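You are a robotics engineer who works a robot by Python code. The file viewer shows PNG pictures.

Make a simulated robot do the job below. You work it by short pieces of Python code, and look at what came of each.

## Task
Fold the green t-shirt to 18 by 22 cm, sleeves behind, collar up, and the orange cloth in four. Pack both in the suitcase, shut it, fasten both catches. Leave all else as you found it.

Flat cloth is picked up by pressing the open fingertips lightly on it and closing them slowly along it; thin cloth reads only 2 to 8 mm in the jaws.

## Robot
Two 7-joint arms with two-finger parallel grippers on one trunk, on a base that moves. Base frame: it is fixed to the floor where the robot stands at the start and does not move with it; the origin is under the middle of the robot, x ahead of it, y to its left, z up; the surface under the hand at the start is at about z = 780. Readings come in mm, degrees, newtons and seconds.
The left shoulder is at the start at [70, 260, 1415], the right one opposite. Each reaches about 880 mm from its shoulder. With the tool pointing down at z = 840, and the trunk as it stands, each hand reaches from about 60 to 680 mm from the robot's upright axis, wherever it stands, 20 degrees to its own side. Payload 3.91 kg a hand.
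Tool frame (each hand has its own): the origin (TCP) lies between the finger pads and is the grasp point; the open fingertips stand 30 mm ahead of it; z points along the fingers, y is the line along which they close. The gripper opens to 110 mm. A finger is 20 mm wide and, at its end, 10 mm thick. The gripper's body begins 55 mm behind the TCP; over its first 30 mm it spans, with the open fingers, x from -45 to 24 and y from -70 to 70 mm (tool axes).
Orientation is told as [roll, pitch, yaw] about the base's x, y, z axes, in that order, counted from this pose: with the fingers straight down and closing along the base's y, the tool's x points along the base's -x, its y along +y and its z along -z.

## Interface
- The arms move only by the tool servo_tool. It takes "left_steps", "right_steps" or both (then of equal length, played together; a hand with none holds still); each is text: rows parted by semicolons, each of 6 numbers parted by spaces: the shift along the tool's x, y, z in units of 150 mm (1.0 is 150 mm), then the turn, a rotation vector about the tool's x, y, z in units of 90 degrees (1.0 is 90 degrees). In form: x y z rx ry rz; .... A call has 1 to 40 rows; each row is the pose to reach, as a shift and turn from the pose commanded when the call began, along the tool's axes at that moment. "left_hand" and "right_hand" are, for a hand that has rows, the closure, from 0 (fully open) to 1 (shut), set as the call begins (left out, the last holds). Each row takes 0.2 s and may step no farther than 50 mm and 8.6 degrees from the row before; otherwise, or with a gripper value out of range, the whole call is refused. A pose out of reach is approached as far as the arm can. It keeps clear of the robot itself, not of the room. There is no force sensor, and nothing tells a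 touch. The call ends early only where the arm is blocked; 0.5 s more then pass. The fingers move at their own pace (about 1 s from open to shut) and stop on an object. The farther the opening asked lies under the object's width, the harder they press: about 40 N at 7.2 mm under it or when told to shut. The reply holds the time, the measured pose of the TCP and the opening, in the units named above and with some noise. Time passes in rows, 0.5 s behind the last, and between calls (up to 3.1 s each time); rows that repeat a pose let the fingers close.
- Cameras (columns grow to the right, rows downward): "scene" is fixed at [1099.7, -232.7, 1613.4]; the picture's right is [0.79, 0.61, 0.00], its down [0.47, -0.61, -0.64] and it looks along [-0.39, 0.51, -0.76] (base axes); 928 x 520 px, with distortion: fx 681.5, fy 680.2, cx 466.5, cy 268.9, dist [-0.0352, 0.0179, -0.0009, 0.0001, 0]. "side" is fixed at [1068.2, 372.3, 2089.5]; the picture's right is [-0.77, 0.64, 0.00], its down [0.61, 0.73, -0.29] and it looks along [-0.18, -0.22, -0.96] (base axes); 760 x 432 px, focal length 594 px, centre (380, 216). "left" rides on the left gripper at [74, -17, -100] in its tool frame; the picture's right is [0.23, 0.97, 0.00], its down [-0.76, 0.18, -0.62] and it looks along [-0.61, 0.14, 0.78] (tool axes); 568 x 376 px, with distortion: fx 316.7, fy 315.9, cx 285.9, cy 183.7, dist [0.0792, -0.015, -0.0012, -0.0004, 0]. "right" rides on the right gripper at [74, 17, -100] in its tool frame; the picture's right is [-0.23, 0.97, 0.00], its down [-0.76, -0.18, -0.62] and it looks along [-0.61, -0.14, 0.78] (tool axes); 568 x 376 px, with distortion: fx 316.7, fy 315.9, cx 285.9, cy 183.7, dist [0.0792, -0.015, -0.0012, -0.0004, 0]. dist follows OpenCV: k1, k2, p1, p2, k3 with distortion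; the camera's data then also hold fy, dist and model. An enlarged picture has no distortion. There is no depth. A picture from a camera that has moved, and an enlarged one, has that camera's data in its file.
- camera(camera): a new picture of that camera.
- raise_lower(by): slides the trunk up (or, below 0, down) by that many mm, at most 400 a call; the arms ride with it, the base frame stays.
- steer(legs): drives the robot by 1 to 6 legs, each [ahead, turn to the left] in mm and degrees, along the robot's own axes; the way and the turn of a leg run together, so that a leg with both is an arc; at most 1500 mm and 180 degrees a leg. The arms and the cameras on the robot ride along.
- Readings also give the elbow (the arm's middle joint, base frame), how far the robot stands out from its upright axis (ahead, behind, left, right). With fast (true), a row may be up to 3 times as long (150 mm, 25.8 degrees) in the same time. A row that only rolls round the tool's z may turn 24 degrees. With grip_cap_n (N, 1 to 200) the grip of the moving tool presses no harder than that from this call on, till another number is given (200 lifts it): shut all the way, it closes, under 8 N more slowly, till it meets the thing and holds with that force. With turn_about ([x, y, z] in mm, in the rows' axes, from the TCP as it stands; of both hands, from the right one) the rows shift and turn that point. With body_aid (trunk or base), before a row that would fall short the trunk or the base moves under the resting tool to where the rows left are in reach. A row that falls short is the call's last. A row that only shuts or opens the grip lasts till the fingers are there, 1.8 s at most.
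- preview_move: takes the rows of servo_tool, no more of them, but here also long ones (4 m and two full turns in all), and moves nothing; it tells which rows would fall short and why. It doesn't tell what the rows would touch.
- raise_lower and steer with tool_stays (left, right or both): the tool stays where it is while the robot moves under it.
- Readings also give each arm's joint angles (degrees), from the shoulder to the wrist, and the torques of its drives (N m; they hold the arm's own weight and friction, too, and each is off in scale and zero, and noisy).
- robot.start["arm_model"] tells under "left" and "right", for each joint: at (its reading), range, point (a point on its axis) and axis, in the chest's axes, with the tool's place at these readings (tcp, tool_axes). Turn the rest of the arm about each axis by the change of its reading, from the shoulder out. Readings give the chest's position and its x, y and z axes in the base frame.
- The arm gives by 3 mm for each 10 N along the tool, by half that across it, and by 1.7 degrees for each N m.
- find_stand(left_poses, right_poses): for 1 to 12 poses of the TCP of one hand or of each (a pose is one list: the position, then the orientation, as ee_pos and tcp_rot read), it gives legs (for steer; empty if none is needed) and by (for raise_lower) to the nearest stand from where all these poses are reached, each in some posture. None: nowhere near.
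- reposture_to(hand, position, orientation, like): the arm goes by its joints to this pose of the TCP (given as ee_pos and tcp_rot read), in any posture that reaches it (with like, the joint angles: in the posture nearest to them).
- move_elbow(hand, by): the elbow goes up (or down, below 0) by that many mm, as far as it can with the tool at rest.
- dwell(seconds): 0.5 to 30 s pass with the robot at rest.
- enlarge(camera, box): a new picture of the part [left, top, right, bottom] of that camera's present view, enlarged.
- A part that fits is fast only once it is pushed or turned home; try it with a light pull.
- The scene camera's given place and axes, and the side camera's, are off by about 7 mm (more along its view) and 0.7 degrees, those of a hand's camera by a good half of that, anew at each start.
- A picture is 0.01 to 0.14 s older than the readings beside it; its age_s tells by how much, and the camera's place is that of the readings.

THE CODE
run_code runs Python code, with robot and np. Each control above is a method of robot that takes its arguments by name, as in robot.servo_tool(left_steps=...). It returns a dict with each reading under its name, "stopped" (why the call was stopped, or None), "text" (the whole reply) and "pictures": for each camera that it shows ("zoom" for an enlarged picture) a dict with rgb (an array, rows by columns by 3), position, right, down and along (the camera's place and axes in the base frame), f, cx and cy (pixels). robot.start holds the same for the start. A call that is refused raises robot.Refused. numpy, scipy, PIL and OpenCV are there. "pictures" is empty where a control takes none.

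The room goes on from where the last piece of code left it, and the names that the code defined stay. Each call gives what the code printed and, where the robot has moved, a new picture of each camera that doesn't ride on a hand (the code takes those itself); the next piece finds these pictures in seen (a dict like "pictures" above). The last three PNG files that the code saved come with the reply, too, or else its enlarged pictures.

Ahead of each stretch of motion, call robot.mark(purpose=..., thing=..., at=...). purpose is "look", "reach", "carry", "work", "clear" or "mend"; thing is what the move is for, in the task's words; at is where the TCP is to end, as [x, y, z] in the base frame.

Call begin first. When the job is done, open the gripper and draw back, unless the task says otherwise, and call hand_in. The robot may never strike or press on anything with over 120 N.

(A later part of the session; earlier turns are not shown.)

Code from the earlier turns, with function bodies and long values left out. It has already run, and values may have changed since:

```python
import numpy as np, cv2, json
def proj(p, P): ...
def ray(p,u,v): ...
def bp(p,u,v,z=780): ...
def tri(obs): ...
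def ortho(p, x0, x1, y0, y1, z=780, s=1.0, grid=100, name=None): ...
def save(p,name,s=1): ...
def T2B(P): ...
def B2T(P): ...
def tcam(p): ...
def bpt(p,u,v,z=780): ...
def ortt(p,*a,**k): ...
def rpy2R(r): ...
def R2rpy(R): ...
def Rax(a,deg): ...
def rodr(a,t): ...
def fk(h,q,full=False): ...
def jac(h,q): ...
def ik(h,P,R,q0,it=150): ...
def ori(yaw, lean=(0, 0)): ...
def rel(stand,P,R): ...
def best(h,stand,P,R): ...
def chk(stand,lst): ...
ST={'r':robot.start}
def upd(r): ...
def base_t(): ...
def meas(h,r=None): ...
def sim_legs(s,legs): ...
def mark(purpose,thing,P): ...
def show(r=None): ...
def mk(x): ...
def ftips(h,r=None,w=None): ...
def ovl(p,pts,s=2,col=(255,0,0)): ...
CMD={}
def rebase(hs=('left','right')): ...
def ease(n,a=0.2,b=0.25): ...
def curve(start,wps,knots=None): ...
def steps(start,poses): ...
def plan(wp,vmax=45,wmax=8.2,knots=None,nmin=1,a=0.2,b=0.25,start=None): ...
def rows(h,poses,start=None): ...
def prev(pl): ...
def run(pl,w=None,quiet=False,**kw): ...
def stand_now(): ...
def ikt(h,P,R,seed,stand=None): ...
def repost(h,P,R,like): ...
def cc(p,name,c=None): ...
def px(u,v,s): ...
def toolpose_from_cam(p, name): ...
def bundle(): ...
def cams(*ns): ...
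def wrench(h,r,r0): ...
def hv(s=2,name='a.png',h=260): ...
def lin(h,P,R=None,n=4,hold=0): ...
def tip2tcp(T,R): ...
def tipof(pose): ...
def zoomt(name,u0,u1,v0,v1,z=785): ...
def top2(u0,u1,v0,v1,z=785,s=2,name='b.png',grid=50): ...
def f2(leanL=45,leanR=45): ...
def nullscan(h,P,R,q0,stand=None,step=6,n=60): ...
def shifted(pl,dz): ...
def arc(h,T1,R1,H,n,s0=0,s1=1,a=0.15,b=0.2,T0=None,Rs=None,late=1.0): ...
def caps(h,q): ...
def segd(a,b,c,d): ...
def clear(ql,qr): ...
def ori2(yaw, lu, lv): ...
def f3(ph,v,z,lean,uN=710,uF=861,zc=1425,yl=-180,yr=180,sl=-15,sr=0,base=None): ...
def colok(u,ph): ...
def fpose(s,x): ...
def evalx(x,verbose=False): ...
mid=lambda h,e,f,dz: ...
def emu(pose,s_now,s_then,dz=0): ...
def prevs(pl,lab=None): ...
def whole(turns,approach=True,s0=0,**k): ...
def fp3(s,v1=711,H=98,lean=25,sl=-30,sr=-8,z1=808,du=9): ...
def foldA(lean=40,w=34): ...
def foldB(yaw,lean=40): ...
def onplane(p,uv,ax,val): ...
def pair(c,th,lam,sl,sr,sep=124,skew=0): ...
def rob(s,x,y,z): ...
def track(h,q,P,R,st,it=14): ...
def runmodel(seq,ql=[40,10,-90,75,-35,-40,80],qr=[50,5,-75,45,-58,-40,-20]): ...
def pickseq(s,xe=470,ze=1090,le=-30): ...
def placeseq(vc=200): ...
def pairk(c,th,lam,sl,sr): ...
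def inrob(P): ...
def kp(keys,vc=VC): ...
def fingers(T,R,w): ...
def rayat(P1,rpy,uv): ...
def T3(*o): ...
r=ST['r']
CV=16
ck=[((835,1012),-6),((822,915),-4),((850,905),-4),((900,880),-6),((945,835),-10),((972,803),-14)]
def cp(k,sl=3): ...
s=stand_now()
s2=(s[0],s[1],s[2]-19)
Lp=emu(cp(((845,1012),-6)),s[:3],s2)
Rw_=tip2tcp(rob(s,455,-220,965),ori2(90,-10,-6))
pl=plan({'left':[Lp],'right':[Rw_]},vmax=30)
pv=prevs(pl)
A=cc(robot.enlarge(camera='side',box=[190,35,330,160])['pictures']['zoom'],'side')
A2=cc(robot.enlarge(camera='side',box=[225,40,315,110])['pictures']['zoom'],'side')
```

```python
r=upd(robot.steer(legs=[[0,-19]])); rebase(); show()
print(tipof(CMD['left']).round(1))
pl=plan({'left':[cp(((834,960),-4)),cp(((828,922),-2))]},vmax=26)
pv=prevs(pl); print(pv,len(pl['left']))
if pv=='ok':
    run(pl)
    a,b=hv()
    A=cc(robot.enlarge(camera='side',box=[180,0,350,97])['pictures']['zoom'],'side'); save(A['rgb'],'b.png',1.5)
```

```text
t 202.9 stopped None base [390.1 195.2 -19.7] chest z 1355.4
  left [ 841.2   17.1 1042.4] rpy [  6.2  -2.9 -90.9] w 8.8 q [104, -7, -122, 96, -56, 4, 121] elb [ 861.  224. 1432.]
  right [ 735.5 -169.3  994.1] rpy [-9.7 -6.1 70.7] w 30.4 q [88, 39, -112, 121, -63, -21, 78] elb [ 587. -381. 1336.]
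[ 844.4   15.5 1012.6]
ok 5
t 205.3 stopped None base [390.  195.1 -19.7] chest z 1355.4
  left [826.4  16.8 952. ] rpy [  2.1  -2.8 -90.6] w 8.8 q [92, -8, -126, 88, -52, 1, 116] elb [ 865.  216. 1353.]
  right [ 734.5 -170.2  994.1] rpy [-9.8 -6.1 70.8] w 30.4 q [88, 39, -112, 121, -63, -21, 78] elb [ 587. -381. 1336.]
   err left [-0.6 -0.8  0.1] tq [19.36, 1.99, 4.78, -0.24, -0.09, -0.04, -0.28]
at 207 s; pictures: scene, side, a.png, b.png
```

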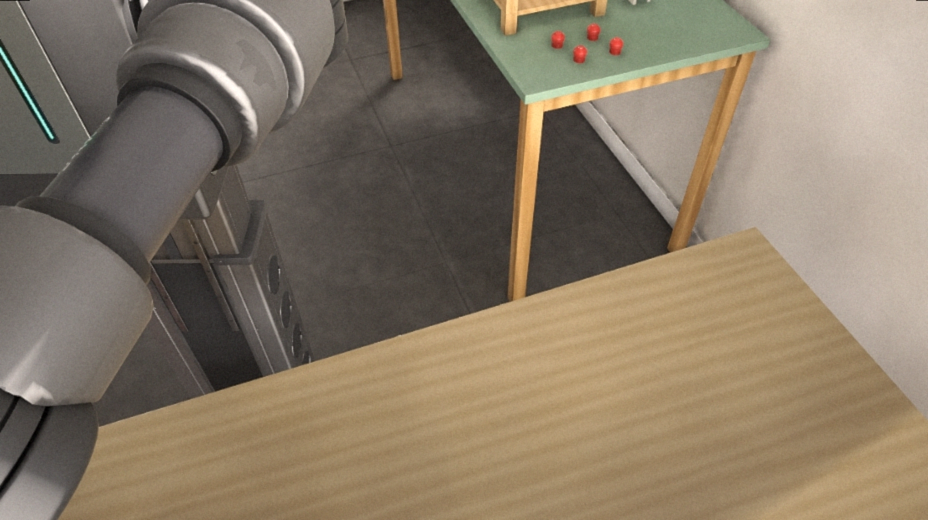

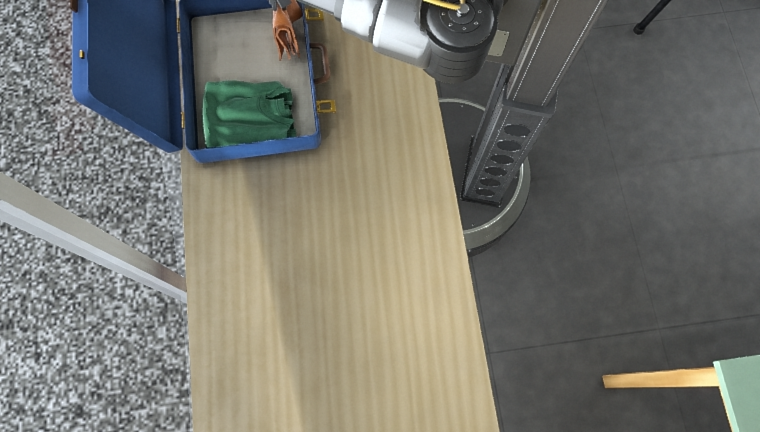

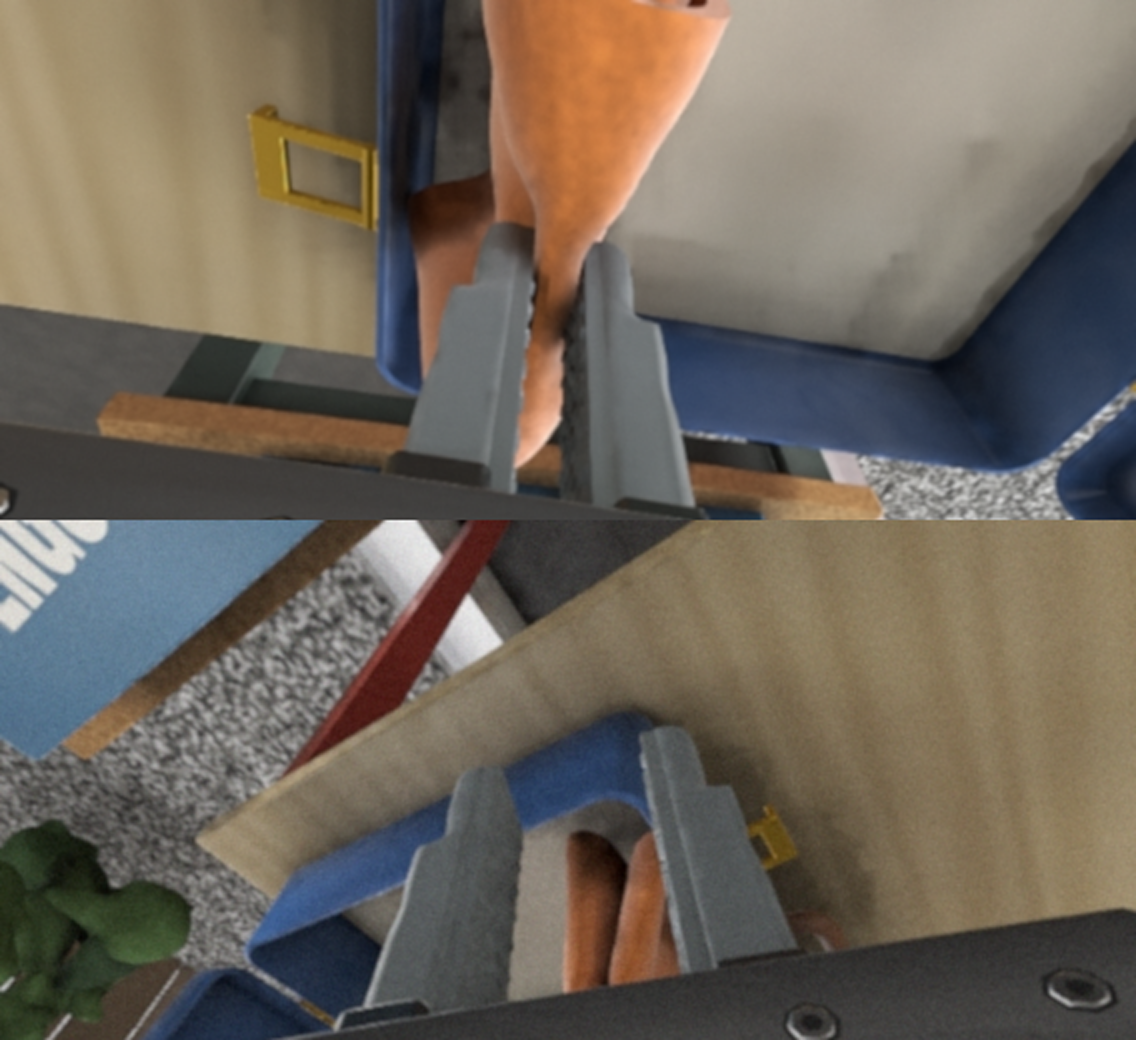

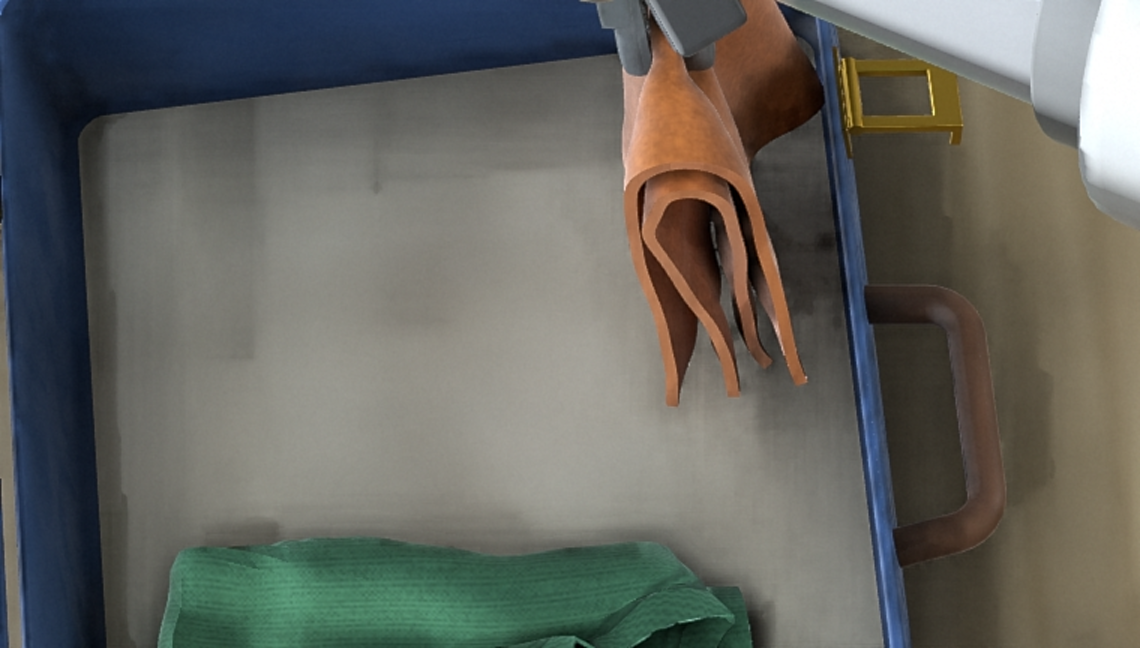

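```python
ks=[((848,910),-2),((872,899),-2),((900,878),-3),((936,840),-4),((962,812),-5),((972,802),-5)]
pl=plan({'left':[cp(k,2) for k in ks]},vmax=20)
pv=prevs(pl); print(pv,len(pl['left']))
if pv=='ok':
    run(pl)
    a,b=hv()
    A=cc(robot.enlarge(camera='side',box=[180,0,350,97])['pictures']['zoom'],'side'); save(A['rgb'],'b.png',1.5)
```

```text
ok 12
t 209.7 stopped None base [390.  195.1 -19.7] chest z 1354.7
  left [968.2  16.5 832.2] rpy [  4.8  -2.1 -90.5] w 8.8 q [70, -16, -131, 27, -51, 16, 77] elb [ 808.  188. 1211.]
  right [ 734.5 -170.2  994.2] rpy [-9.8 -6.1 70.8] w 30.4 q [89, 39, -112, 121, -63, -21, 78] elb [ 587. -381. 1336.]
   err left [-1.2 -0.6  0.3] tq [21.03, -0.8, 1.44, -2.48, 0.37, -0.22, -0.18]
at 210 s; pictures: scene, side, a.png, b.png
```

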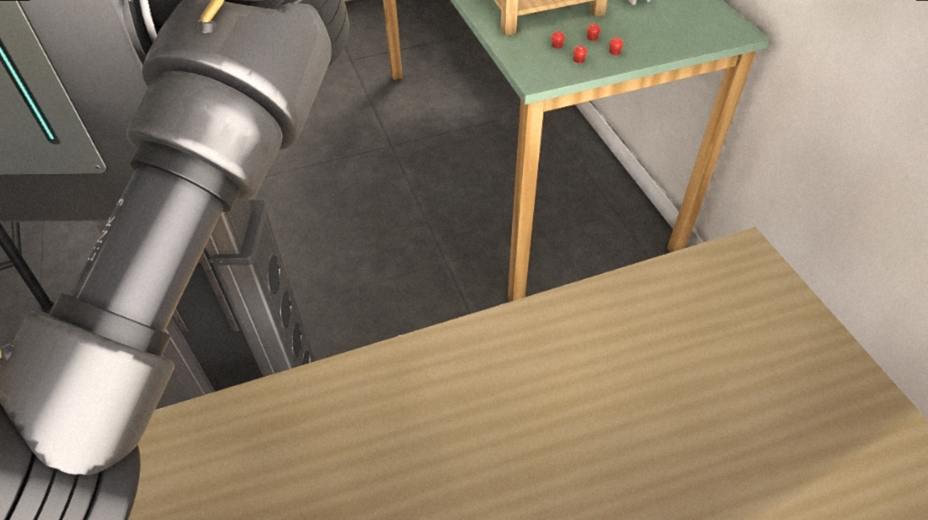

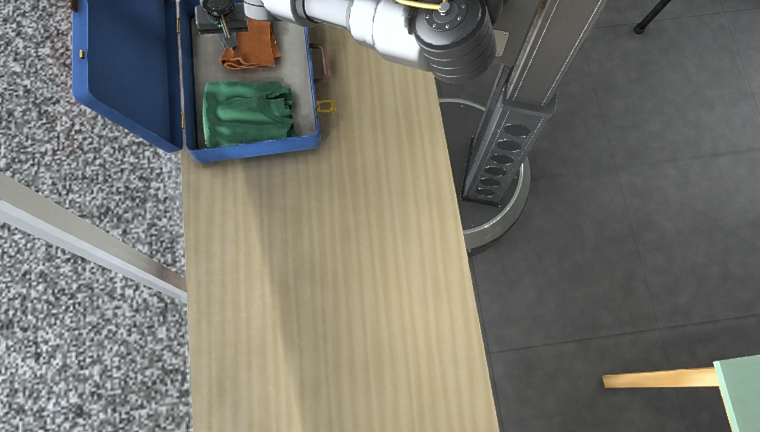

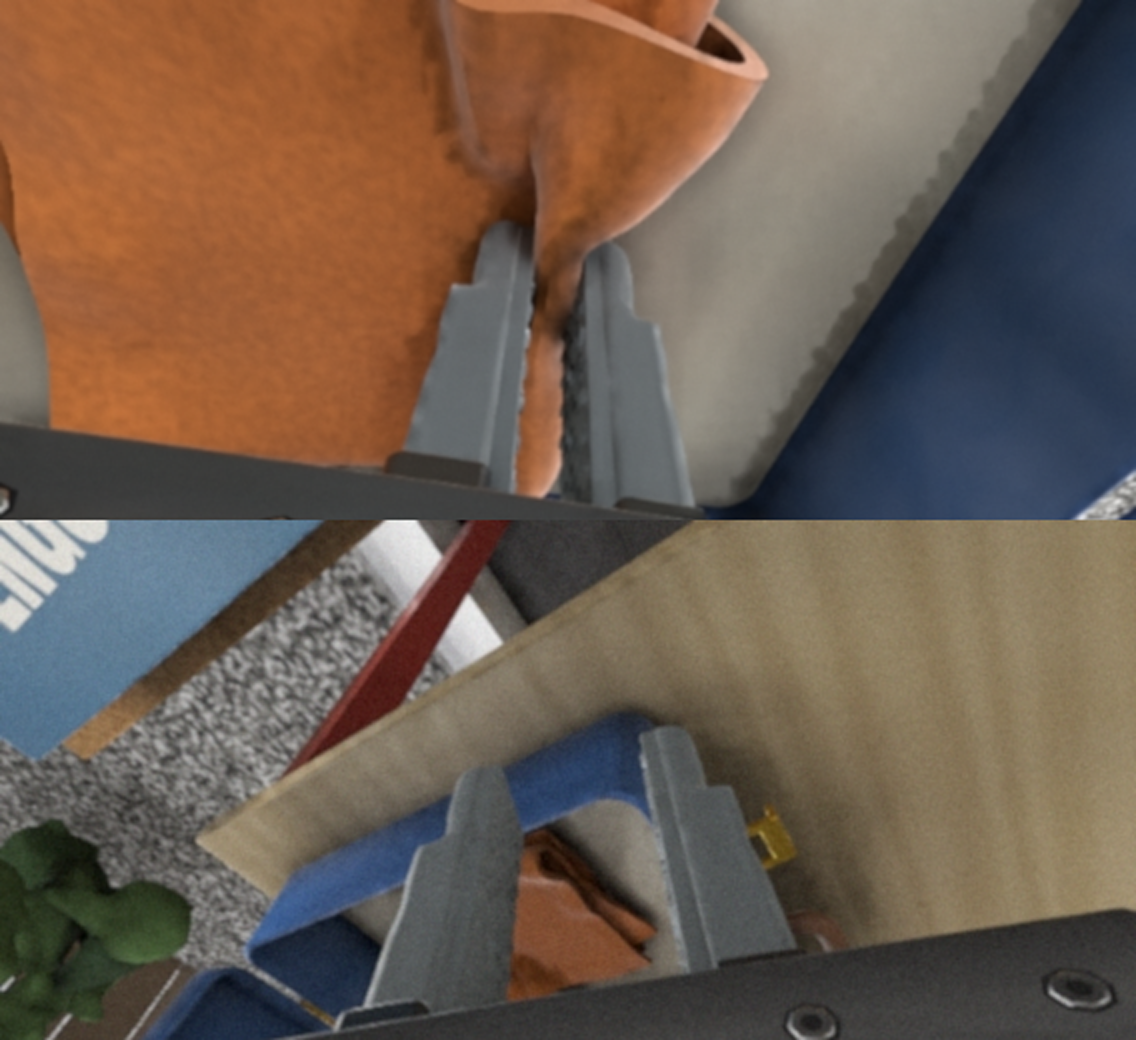

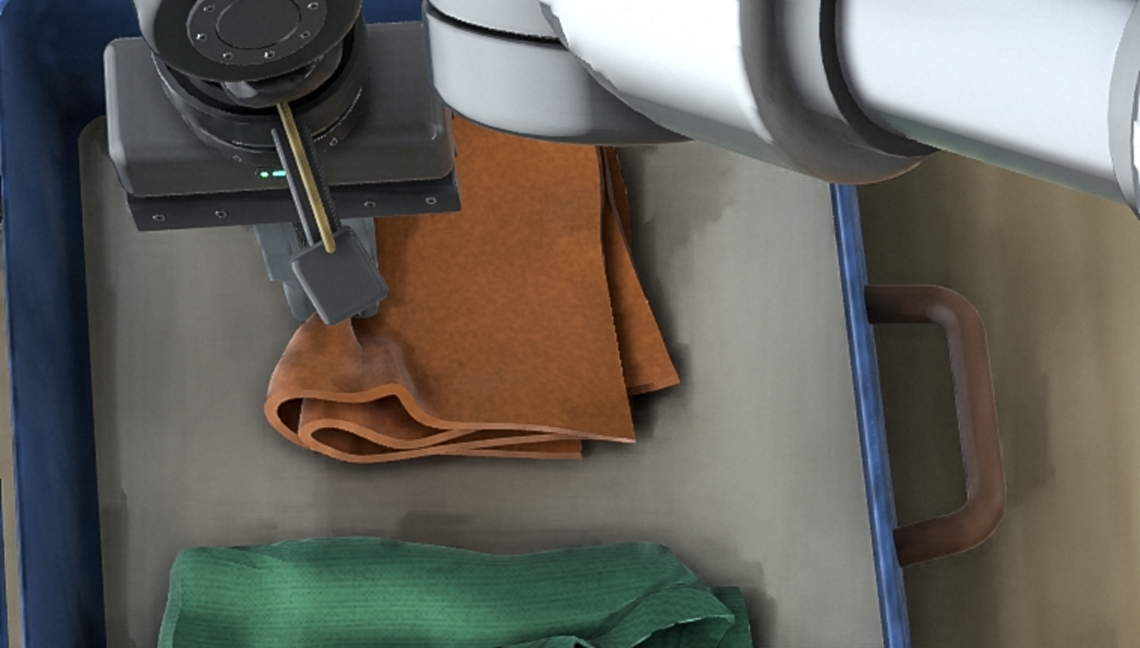

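```python
ks=[((972,802),-5),((974,804),-6),((977,812),-7),((979,832),-9),((978,865),-12),((970,905),-16)]
pl={'left':[cp(k,2+i*0.5) for i,k in enumerate(ks)]}
pv=prevs(pl); print(pv,len(pl['left']))
if pv=='ok':
    mark('clear','orange cloth',pl['left'][-1][0])
    run(pl,w={'left':40})
    a,b=hv()
    A=cc(robot.enlarge(camera='side',box=[160,0,350,170])['pictures']['zoom'],'side'); save(A['rgb'],'c.png',2)
    save(ortt(A,770,1100,-110,330,z=798,s=2.5,grid=25),'b.png')
```

```text
ok 6
t 211.8 stopped None base [390.  195.1 -19.7] chest z 1355.8
  left [960.6  17.4 934.6] rpy [ 16.3  -4.4 -90.7] w 39.8 q [84, -4, -119, 68, -58, -12, 94] elb [ 876.  243. 1303.]
  right [ 734.1 -170.6  993.9] rpy [-9.7 -6.2 70.7] w 30.4 q [88, 39, -112, 121, -63, -21, 78] elb [ 587. -381. 1336.]
   err left [-1.1 -0.9  0.9] tq [22.32, 1.16, 4.56, -1.21, 0.26, -0.33, -0.2]
at 212 s; pictures: scene, side, a.png, c.png, b.png
```

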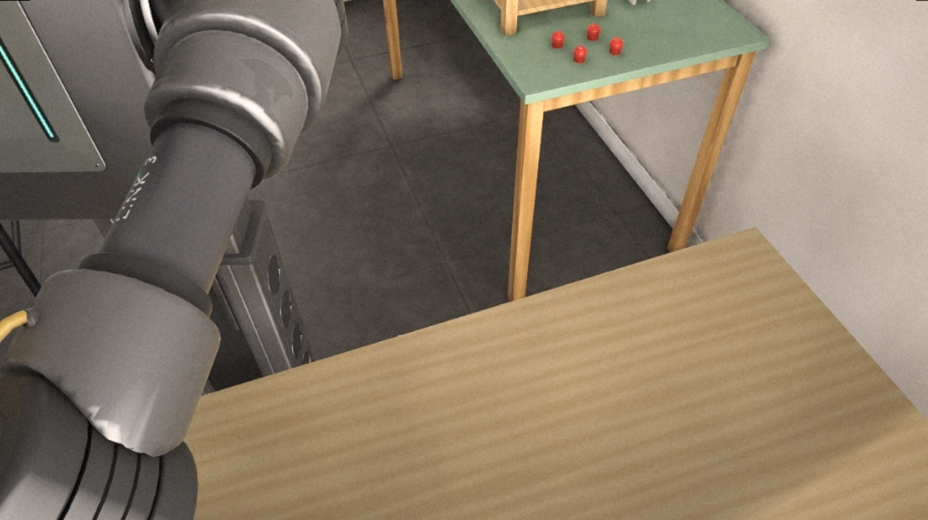

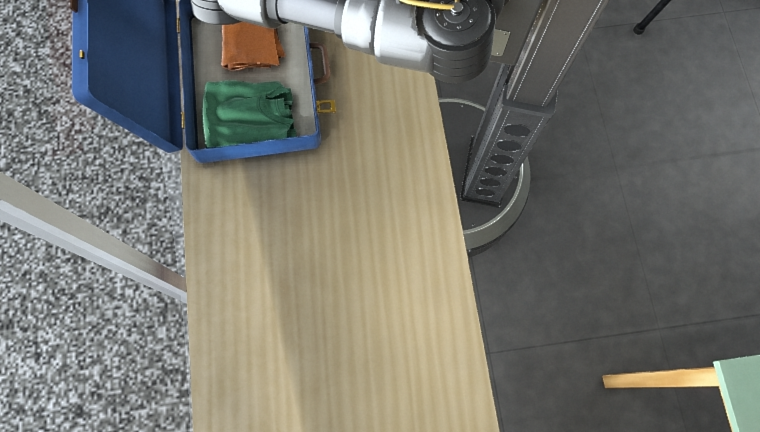

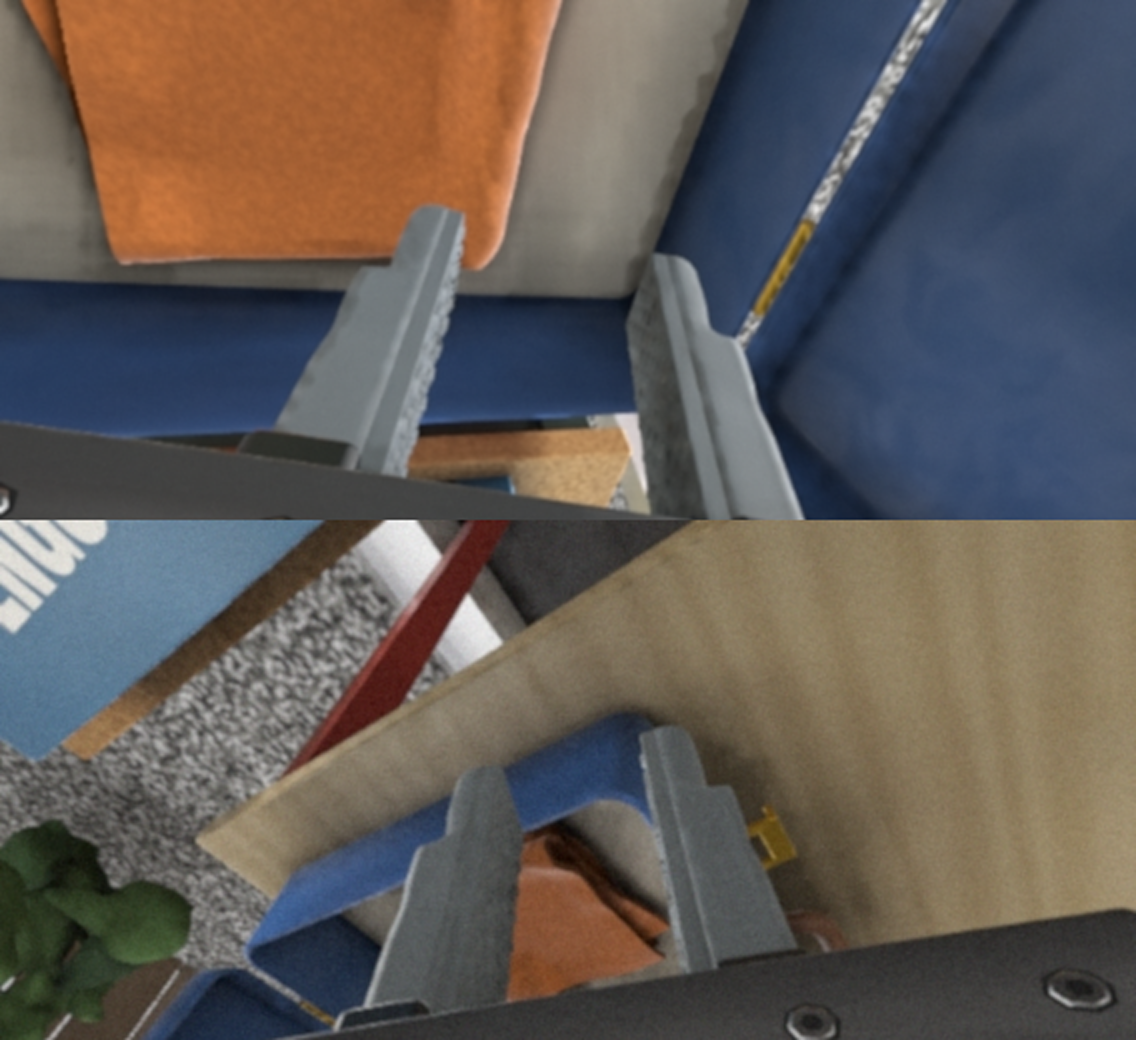

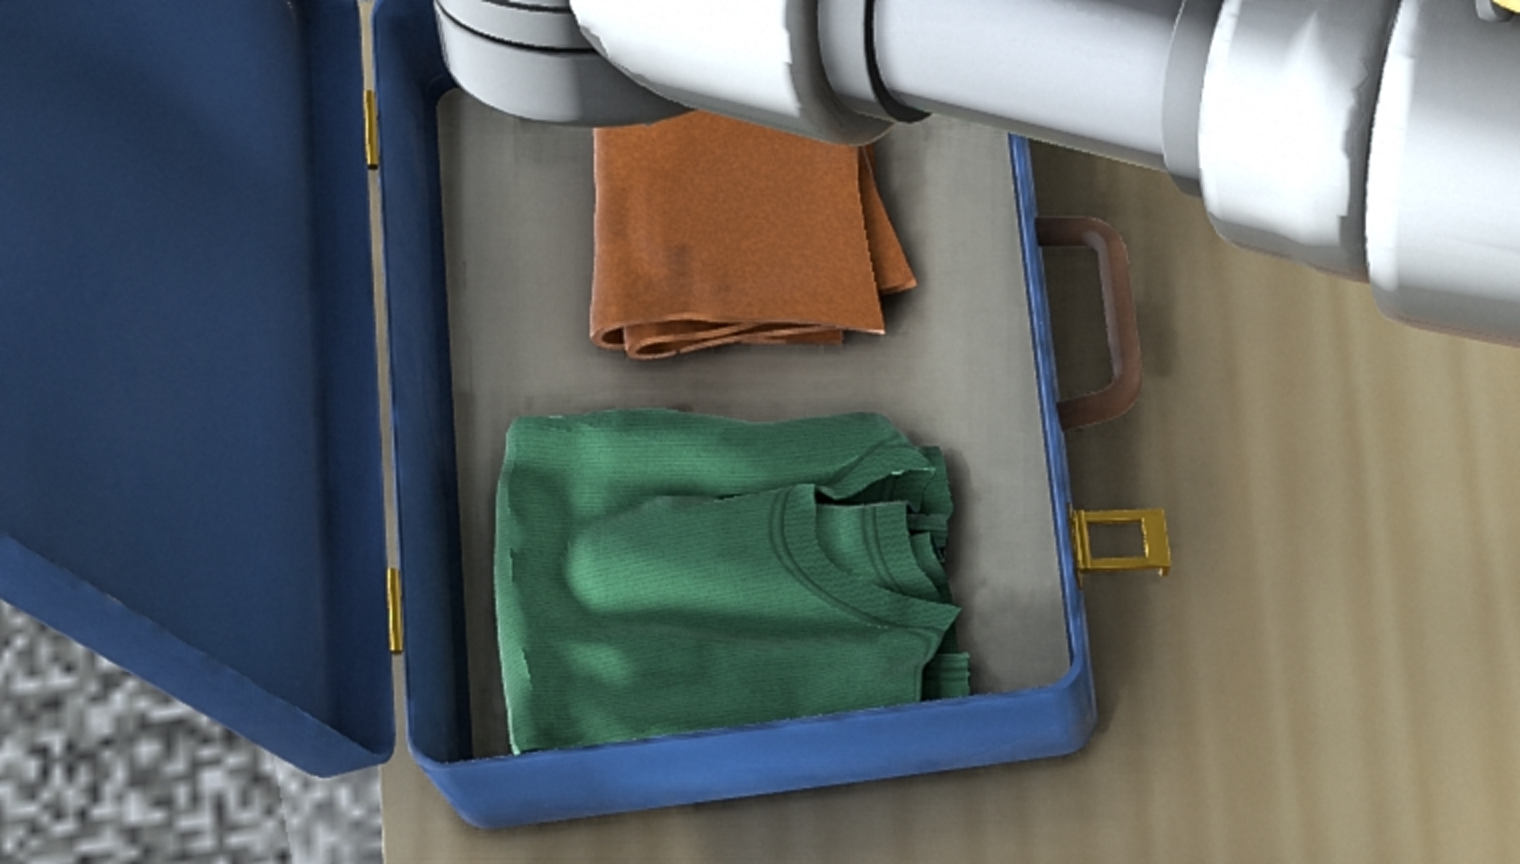

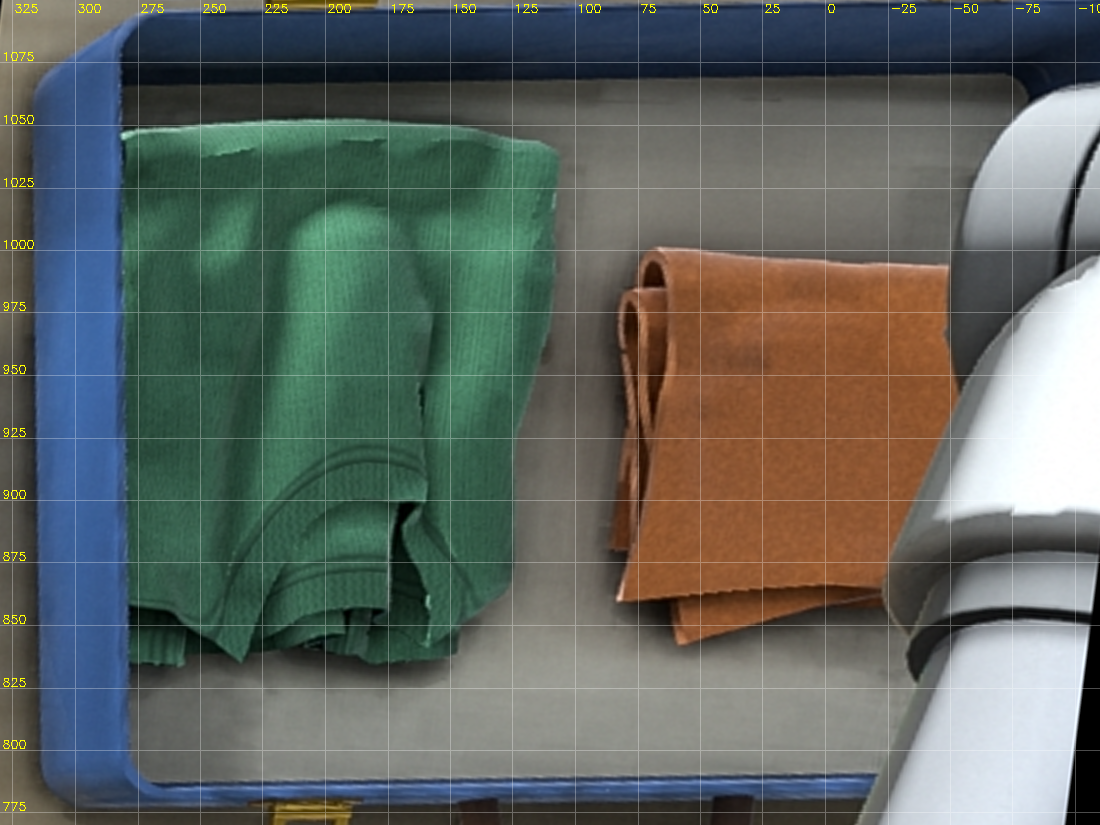

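```python
RQ=ori2(-90.5,-3,3)
Lk=[tip2tcp((935,100,885),ori2(-90.5,-8,4)),tip2tcp((902,148,838),RQ),tip2tcp((902,150,801),RQ)]
p1=plan({'left':Lk},vmax=36,b=0.4)['left']
p2=[tip2tcp((902,v,z),RQ) for v,z in ((149,800),(145,799.5),(140,799),(137,799),(136,806),(136,826),(138,860),(142,895))]
pl={'left':p1+p2}
pv=prevs(pl); print(pv,len(pl['left']))
if pv=='ok':
    mark('mend','green t-shirt',p2[3][0])
    run(pl)
    a,=cams('left'); save(a['rgb'][:260],'a.png',2)
    A=cc(robot.enlarge(camera='side',box=[160,0,350,170])['pictures']['zoom'],'side'); save(A['rgb'],'c.png',2)
```

```text
ok 17
t 215.7 stopped None base [390.  195.1 -19.7] chest z 1355.3
  left [900.  143.3 925.2] rpy [  3.2  -3.  -90.3] w 39.8 q [85, 15, -118, 94, -59, -11, 98] elb [ 915.  358. 1306.]
  right [ 734.5 -170.2  994.1] rpy [-9.7 -6.1 70.8] w 30.4 q [88, 39, -112, 121, -63, -21, 78] elb [ 587. -381. 1336.]
   err left [-0.4 -0.3  0.3] tq [19.53, 1.71, 6.36, 0.28, 0.06, -0.11, -0.12]
at 216 s; pictures: scene, side, a.png, c.png
```

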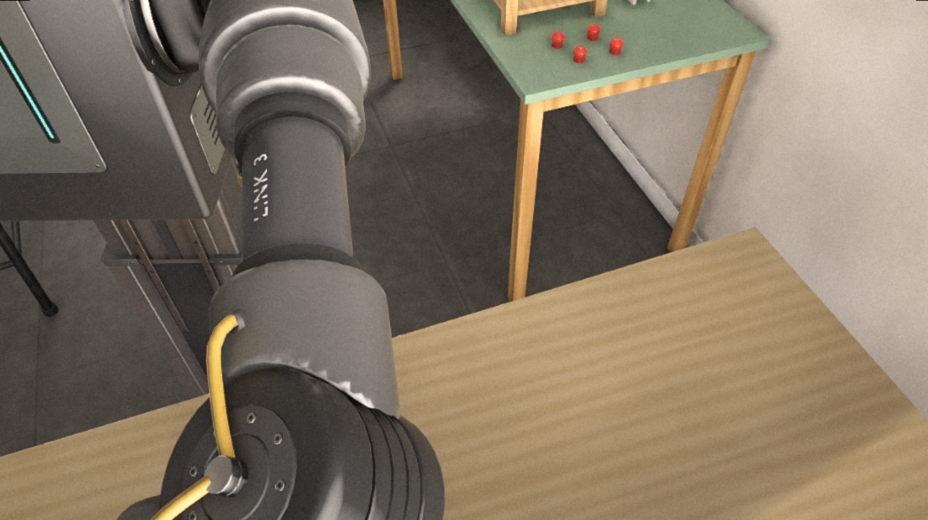

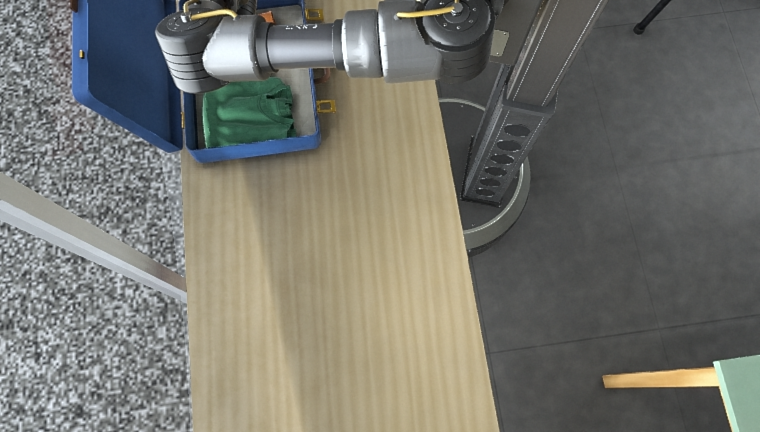

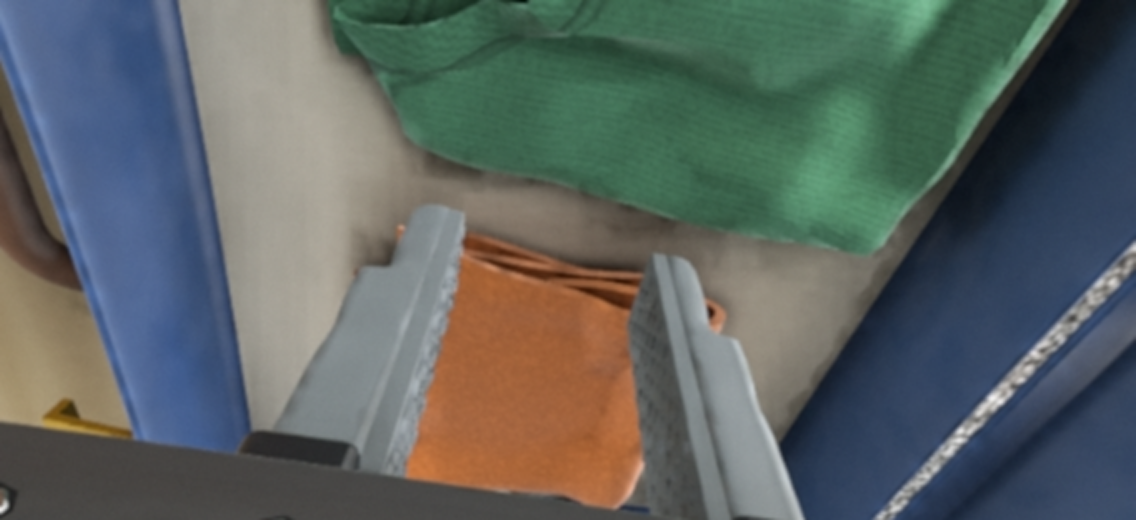

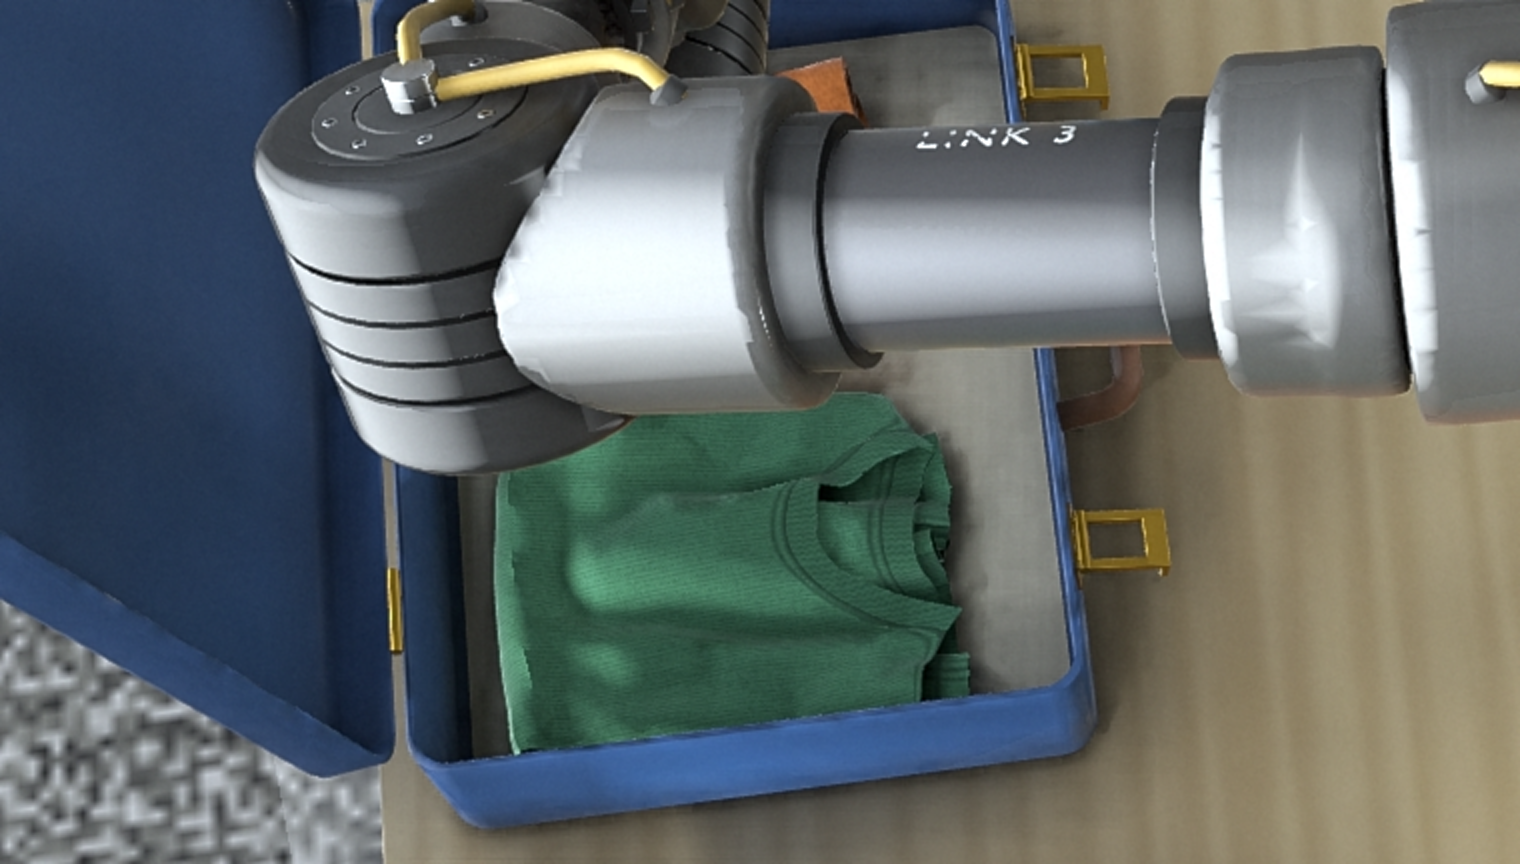

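```python
print([bpt(a,*px(*uv,2),800)[:2].round().tolist() for uv in [(340,50),(410,140),(560,185),(700,222),(870,253)]])
print([bpt(a,*px(*uv,2),800)[:2].round().tolist() for uv in [(400,228),(360,270),(725,315),(620,505)]])
Ld=cc(robot.enlarge(camera='side',box=[45,0,160,115])['pictures']['zoom'],'side'); save(Ld['rgb'],'b.png',2)
Ld2=cc(robot.enlarge(camera='side',box=[60,0,100,30])['pictures']['zoom'],'side'); save(Ld2['rgb'],'a.png',1)
```

```text
[[836.0, 147.0], [858.0, 124.0], [912.0, 119.0], [968.0, 115.0], [1040.0, 115.0]]
[[856.0, 89.0], [842.0, 67.0], [995.0, 75.0], [988.0, -67.0]]
at 216 s; pictures: b.png, a.png
```

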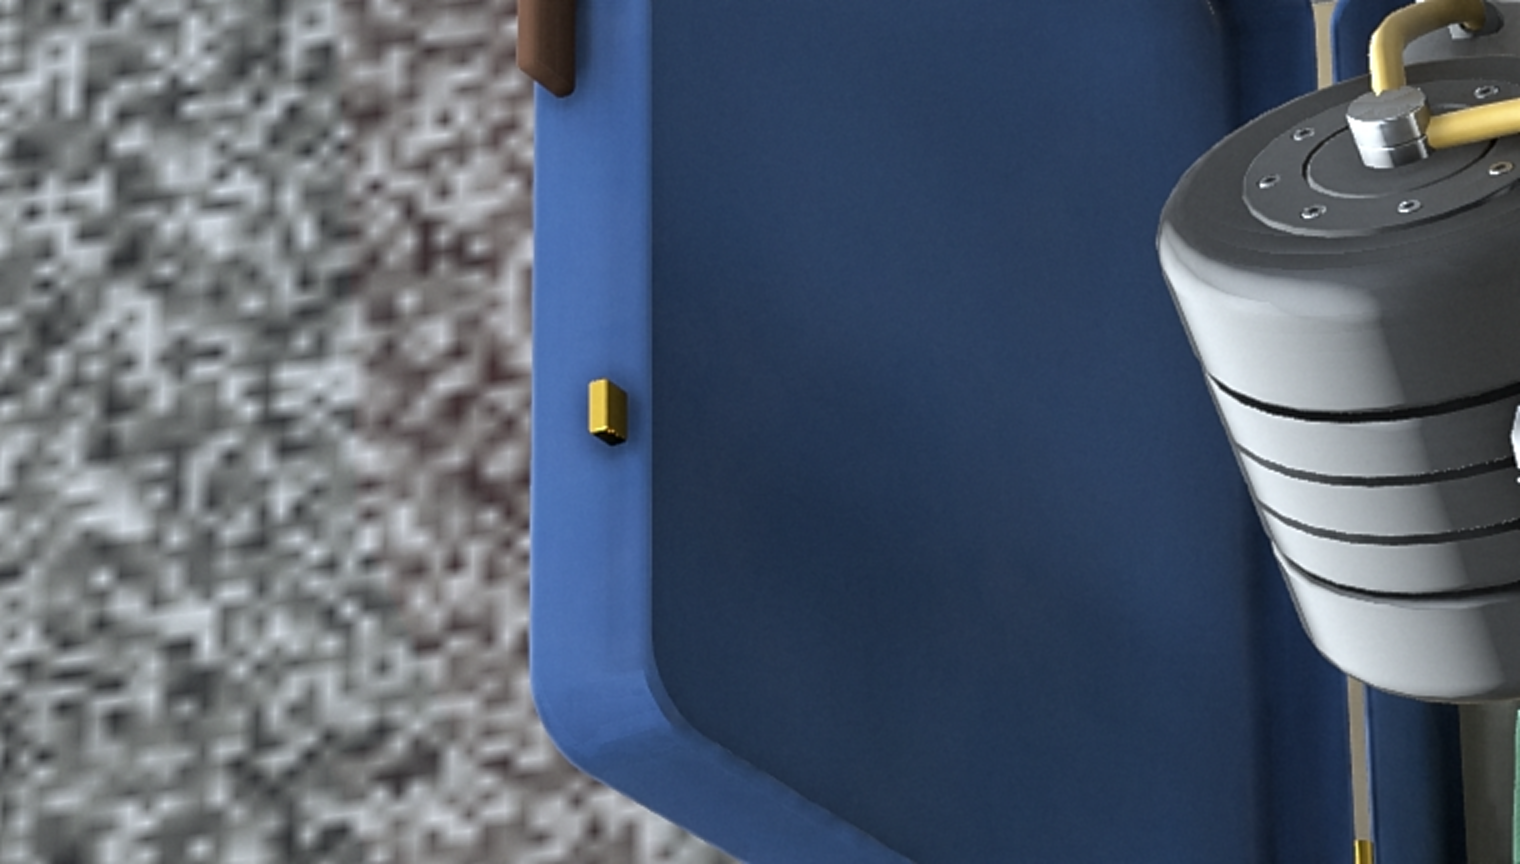

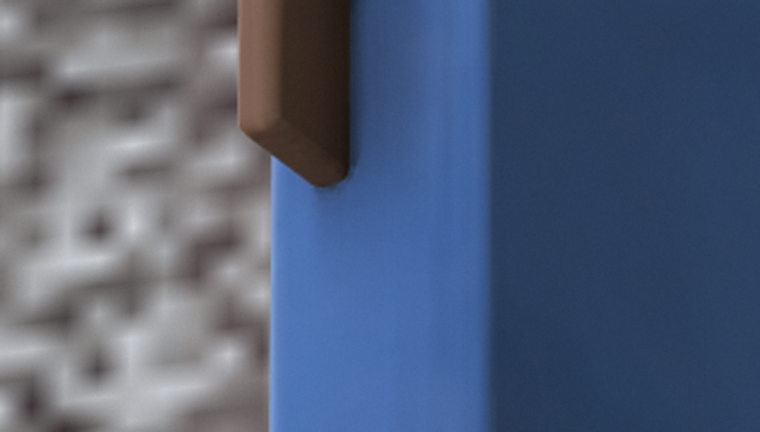

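```python
from scipy.optimize import least_squares
# case frame: origin hinge centre, yaw
A=cc(robot.enlarge(camera='side',box=[160,0,350,170])['pictures']['zoom'],'side')
print('hinges',[bpt(A,*px(*uv,2),857).round(1).tolist() for uv in [(369,92),(373,166),(393,570),(397,650)]])
print('front rim',[bpt(A,*px(*uv,2),857).round(1).tolist() for uv in [(1005,20),(1083,640)]])
HU,HV,HZ,CY=1082.,106.,857.,-0.8
def lidp(r,d,v,phi):
    # r along lid from hinge, d above the rim plane, v sideways
    c,s_=np.cos(np.radians(phi)),np.sin(np.radians(phi))
    q=np.array([-r*c+d*s_,v,r*s_+d*c]); return np.array([HU,HV,HZ])+Rax([0,0,1],CY)@q
def rdist(p,uv,X):
    q=tcam(p); d=ray(q,*uv); return np.cross(X-q['position'],d)
for L in (298,303,308):
    f=least_squares(lambda x: rdist(Ld,px(652,400,2),lidp(L,0,x[1],x[0])),[106,120]).x; phi=f[0]
    o=least_squares(lambda x: rdist(Ld,px(533,400,2),lidp(L-4,x[0],x[1],phi)),[36,120]).x
    tb=least_squares(lambda x: rdist(Ld2,(347,176),lidp(L,x[0],x[1],phi)),[25,30]).x
    tb2=least_squares(lambda x: rdist(Ld2,(316,188),lidp(L,x[0],x[1],phi)),[25,30]).x
    tt=least_squares(lambda x: rdist(Ld2,(272,122),lidp(x[0],tb[0],x[1],phi)),[330,30]).x
    pg=least_squares(lambda x: rdist(Ld,px(626,440,2),lidp(L,x[0],x[1],phi)),[10,130]).x
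    pg2=least_squares(lambda x: rdist(Ld,px(608,380,2),lidp(x[0],pg[0],x[1],phi)),[310,120]).x
    cr=least_squares(lambda x: rdist(Ld,px(720,745,2),lidp(x[0],0,x[1],phi)),[270,200]).x
    print(L,f.round(1),'outer',o.round(1),'tab base',tb.round(1),tb2.round(1),'tip',tt.round(1),'peg',pg.round(1),pg2.round(1),'side',cr.round(1),lidp(tt[0],tb[0],0,phi).round())
```

```text
hinges [[1085.5, -39.9, 857.0], [1084.7, 0.9, 857.0], [1081.8, 212.3, 857.0], [1081.2, 252.0, 857.0]]
front rim [[782.6, -41.6, 857.0], [776.6, 285.7, 857.0]]
298 [105.1 123.8] outer [ 38.1 111.1] tab base [26.  29.2] [30.7 29.6] tip [311.   29.8] peg [  7.1 132.9] [304.5 120.1] side [272.  204.1] [1188.  105. 1150.]
303 [104.3 127.9] outer [ 37.3 115.6] tab base [25.5 34.2] [30.1 34.6] tip [316.2  34.9] peg [  6.9 137. ] [309.6 124.4] side [276.7 207.4] [1185.  105. 1157.]
308 [103.5 131.9] outer [ 36.6 120.1] tab base [25.  39.1] [29.6 39.6] tip [321.3  40. ] peg [  6.8 141. ] [314.6 128.6] side [281.4 210.6] [1181.  105. 1164.]
at 216 s; pictures: 492_zoom.png
```

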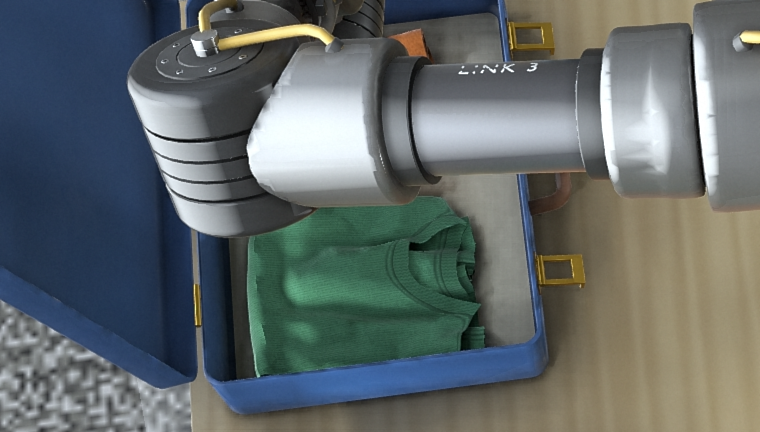

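```python
b,=cams('right'); save(b['rgb'][:260],'a.png',2.5)
S,=cams('side'); Sc,=cams('scene')
save(S['rgb'][:, :380],'b.png',2.5)
for z in (0,40,80): print(z,[bpt(b,*px(*uv,2),z).round().tolist() for uv in [(358,25),(455,150),(400,2),(500,120),(525,100)]])
for uv in [(0,180),(187,290),(0,225),(187,300)]:
    print(uv,[onplane(S,uv,2,z).round().tolist() for z in (0,400,800,1200)])
```

```text
0 [[1315.0, -187.0, 0.0], [1317.0, 55.0, 0.0], [1228.0, -175.0, 0.0], [1205.0, 53.0, 0.0], [1144.0, 47.0, 0.0]]
40 [[1292.0, -189.0, 40.0], [1294.0, 45.0, 40.0], [1208.0, -178.0, 40.0], [1186.0, 42.0, 40.0], [1127.0, 36.0, 40.0]]
80 [[1268.0, -191.0, 80.0], [1270.0, 34.0, 80.0], [1188.0, -180.0, 80.0], [1166.0, 31.0, 80.0], [1110.0, 26.0, 80.0]]
(0, 180) [[2029.0, -58.0, 0.0], [1777.0, 122.0, 400.0], [1524.0, 302.0, 800.0], [1271.0, 482.0, 1200.0]]
(187, 290) [[1347.0, 447.0, 0.0], [1225.0, 530.0, 400.0], [1103.0, 613.0, 800.0], [981.0, 696.0, 1200.0]]
(0, 225) [[2019.0, 120.0, 0.0], [1768.0, 266.0, 400.0], [1518.0, 412.0, 800.0], [1267.0, 557.0, 1200.0]]
(187, 300) [[1348.0, 482.0, 0.0], [1226.0, 559.0, 400.0], [1104.0, 635.0, 800.0], [981.0, 712.0, 1200.0]]
at 216 s; pictures: a.png, b.png
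```

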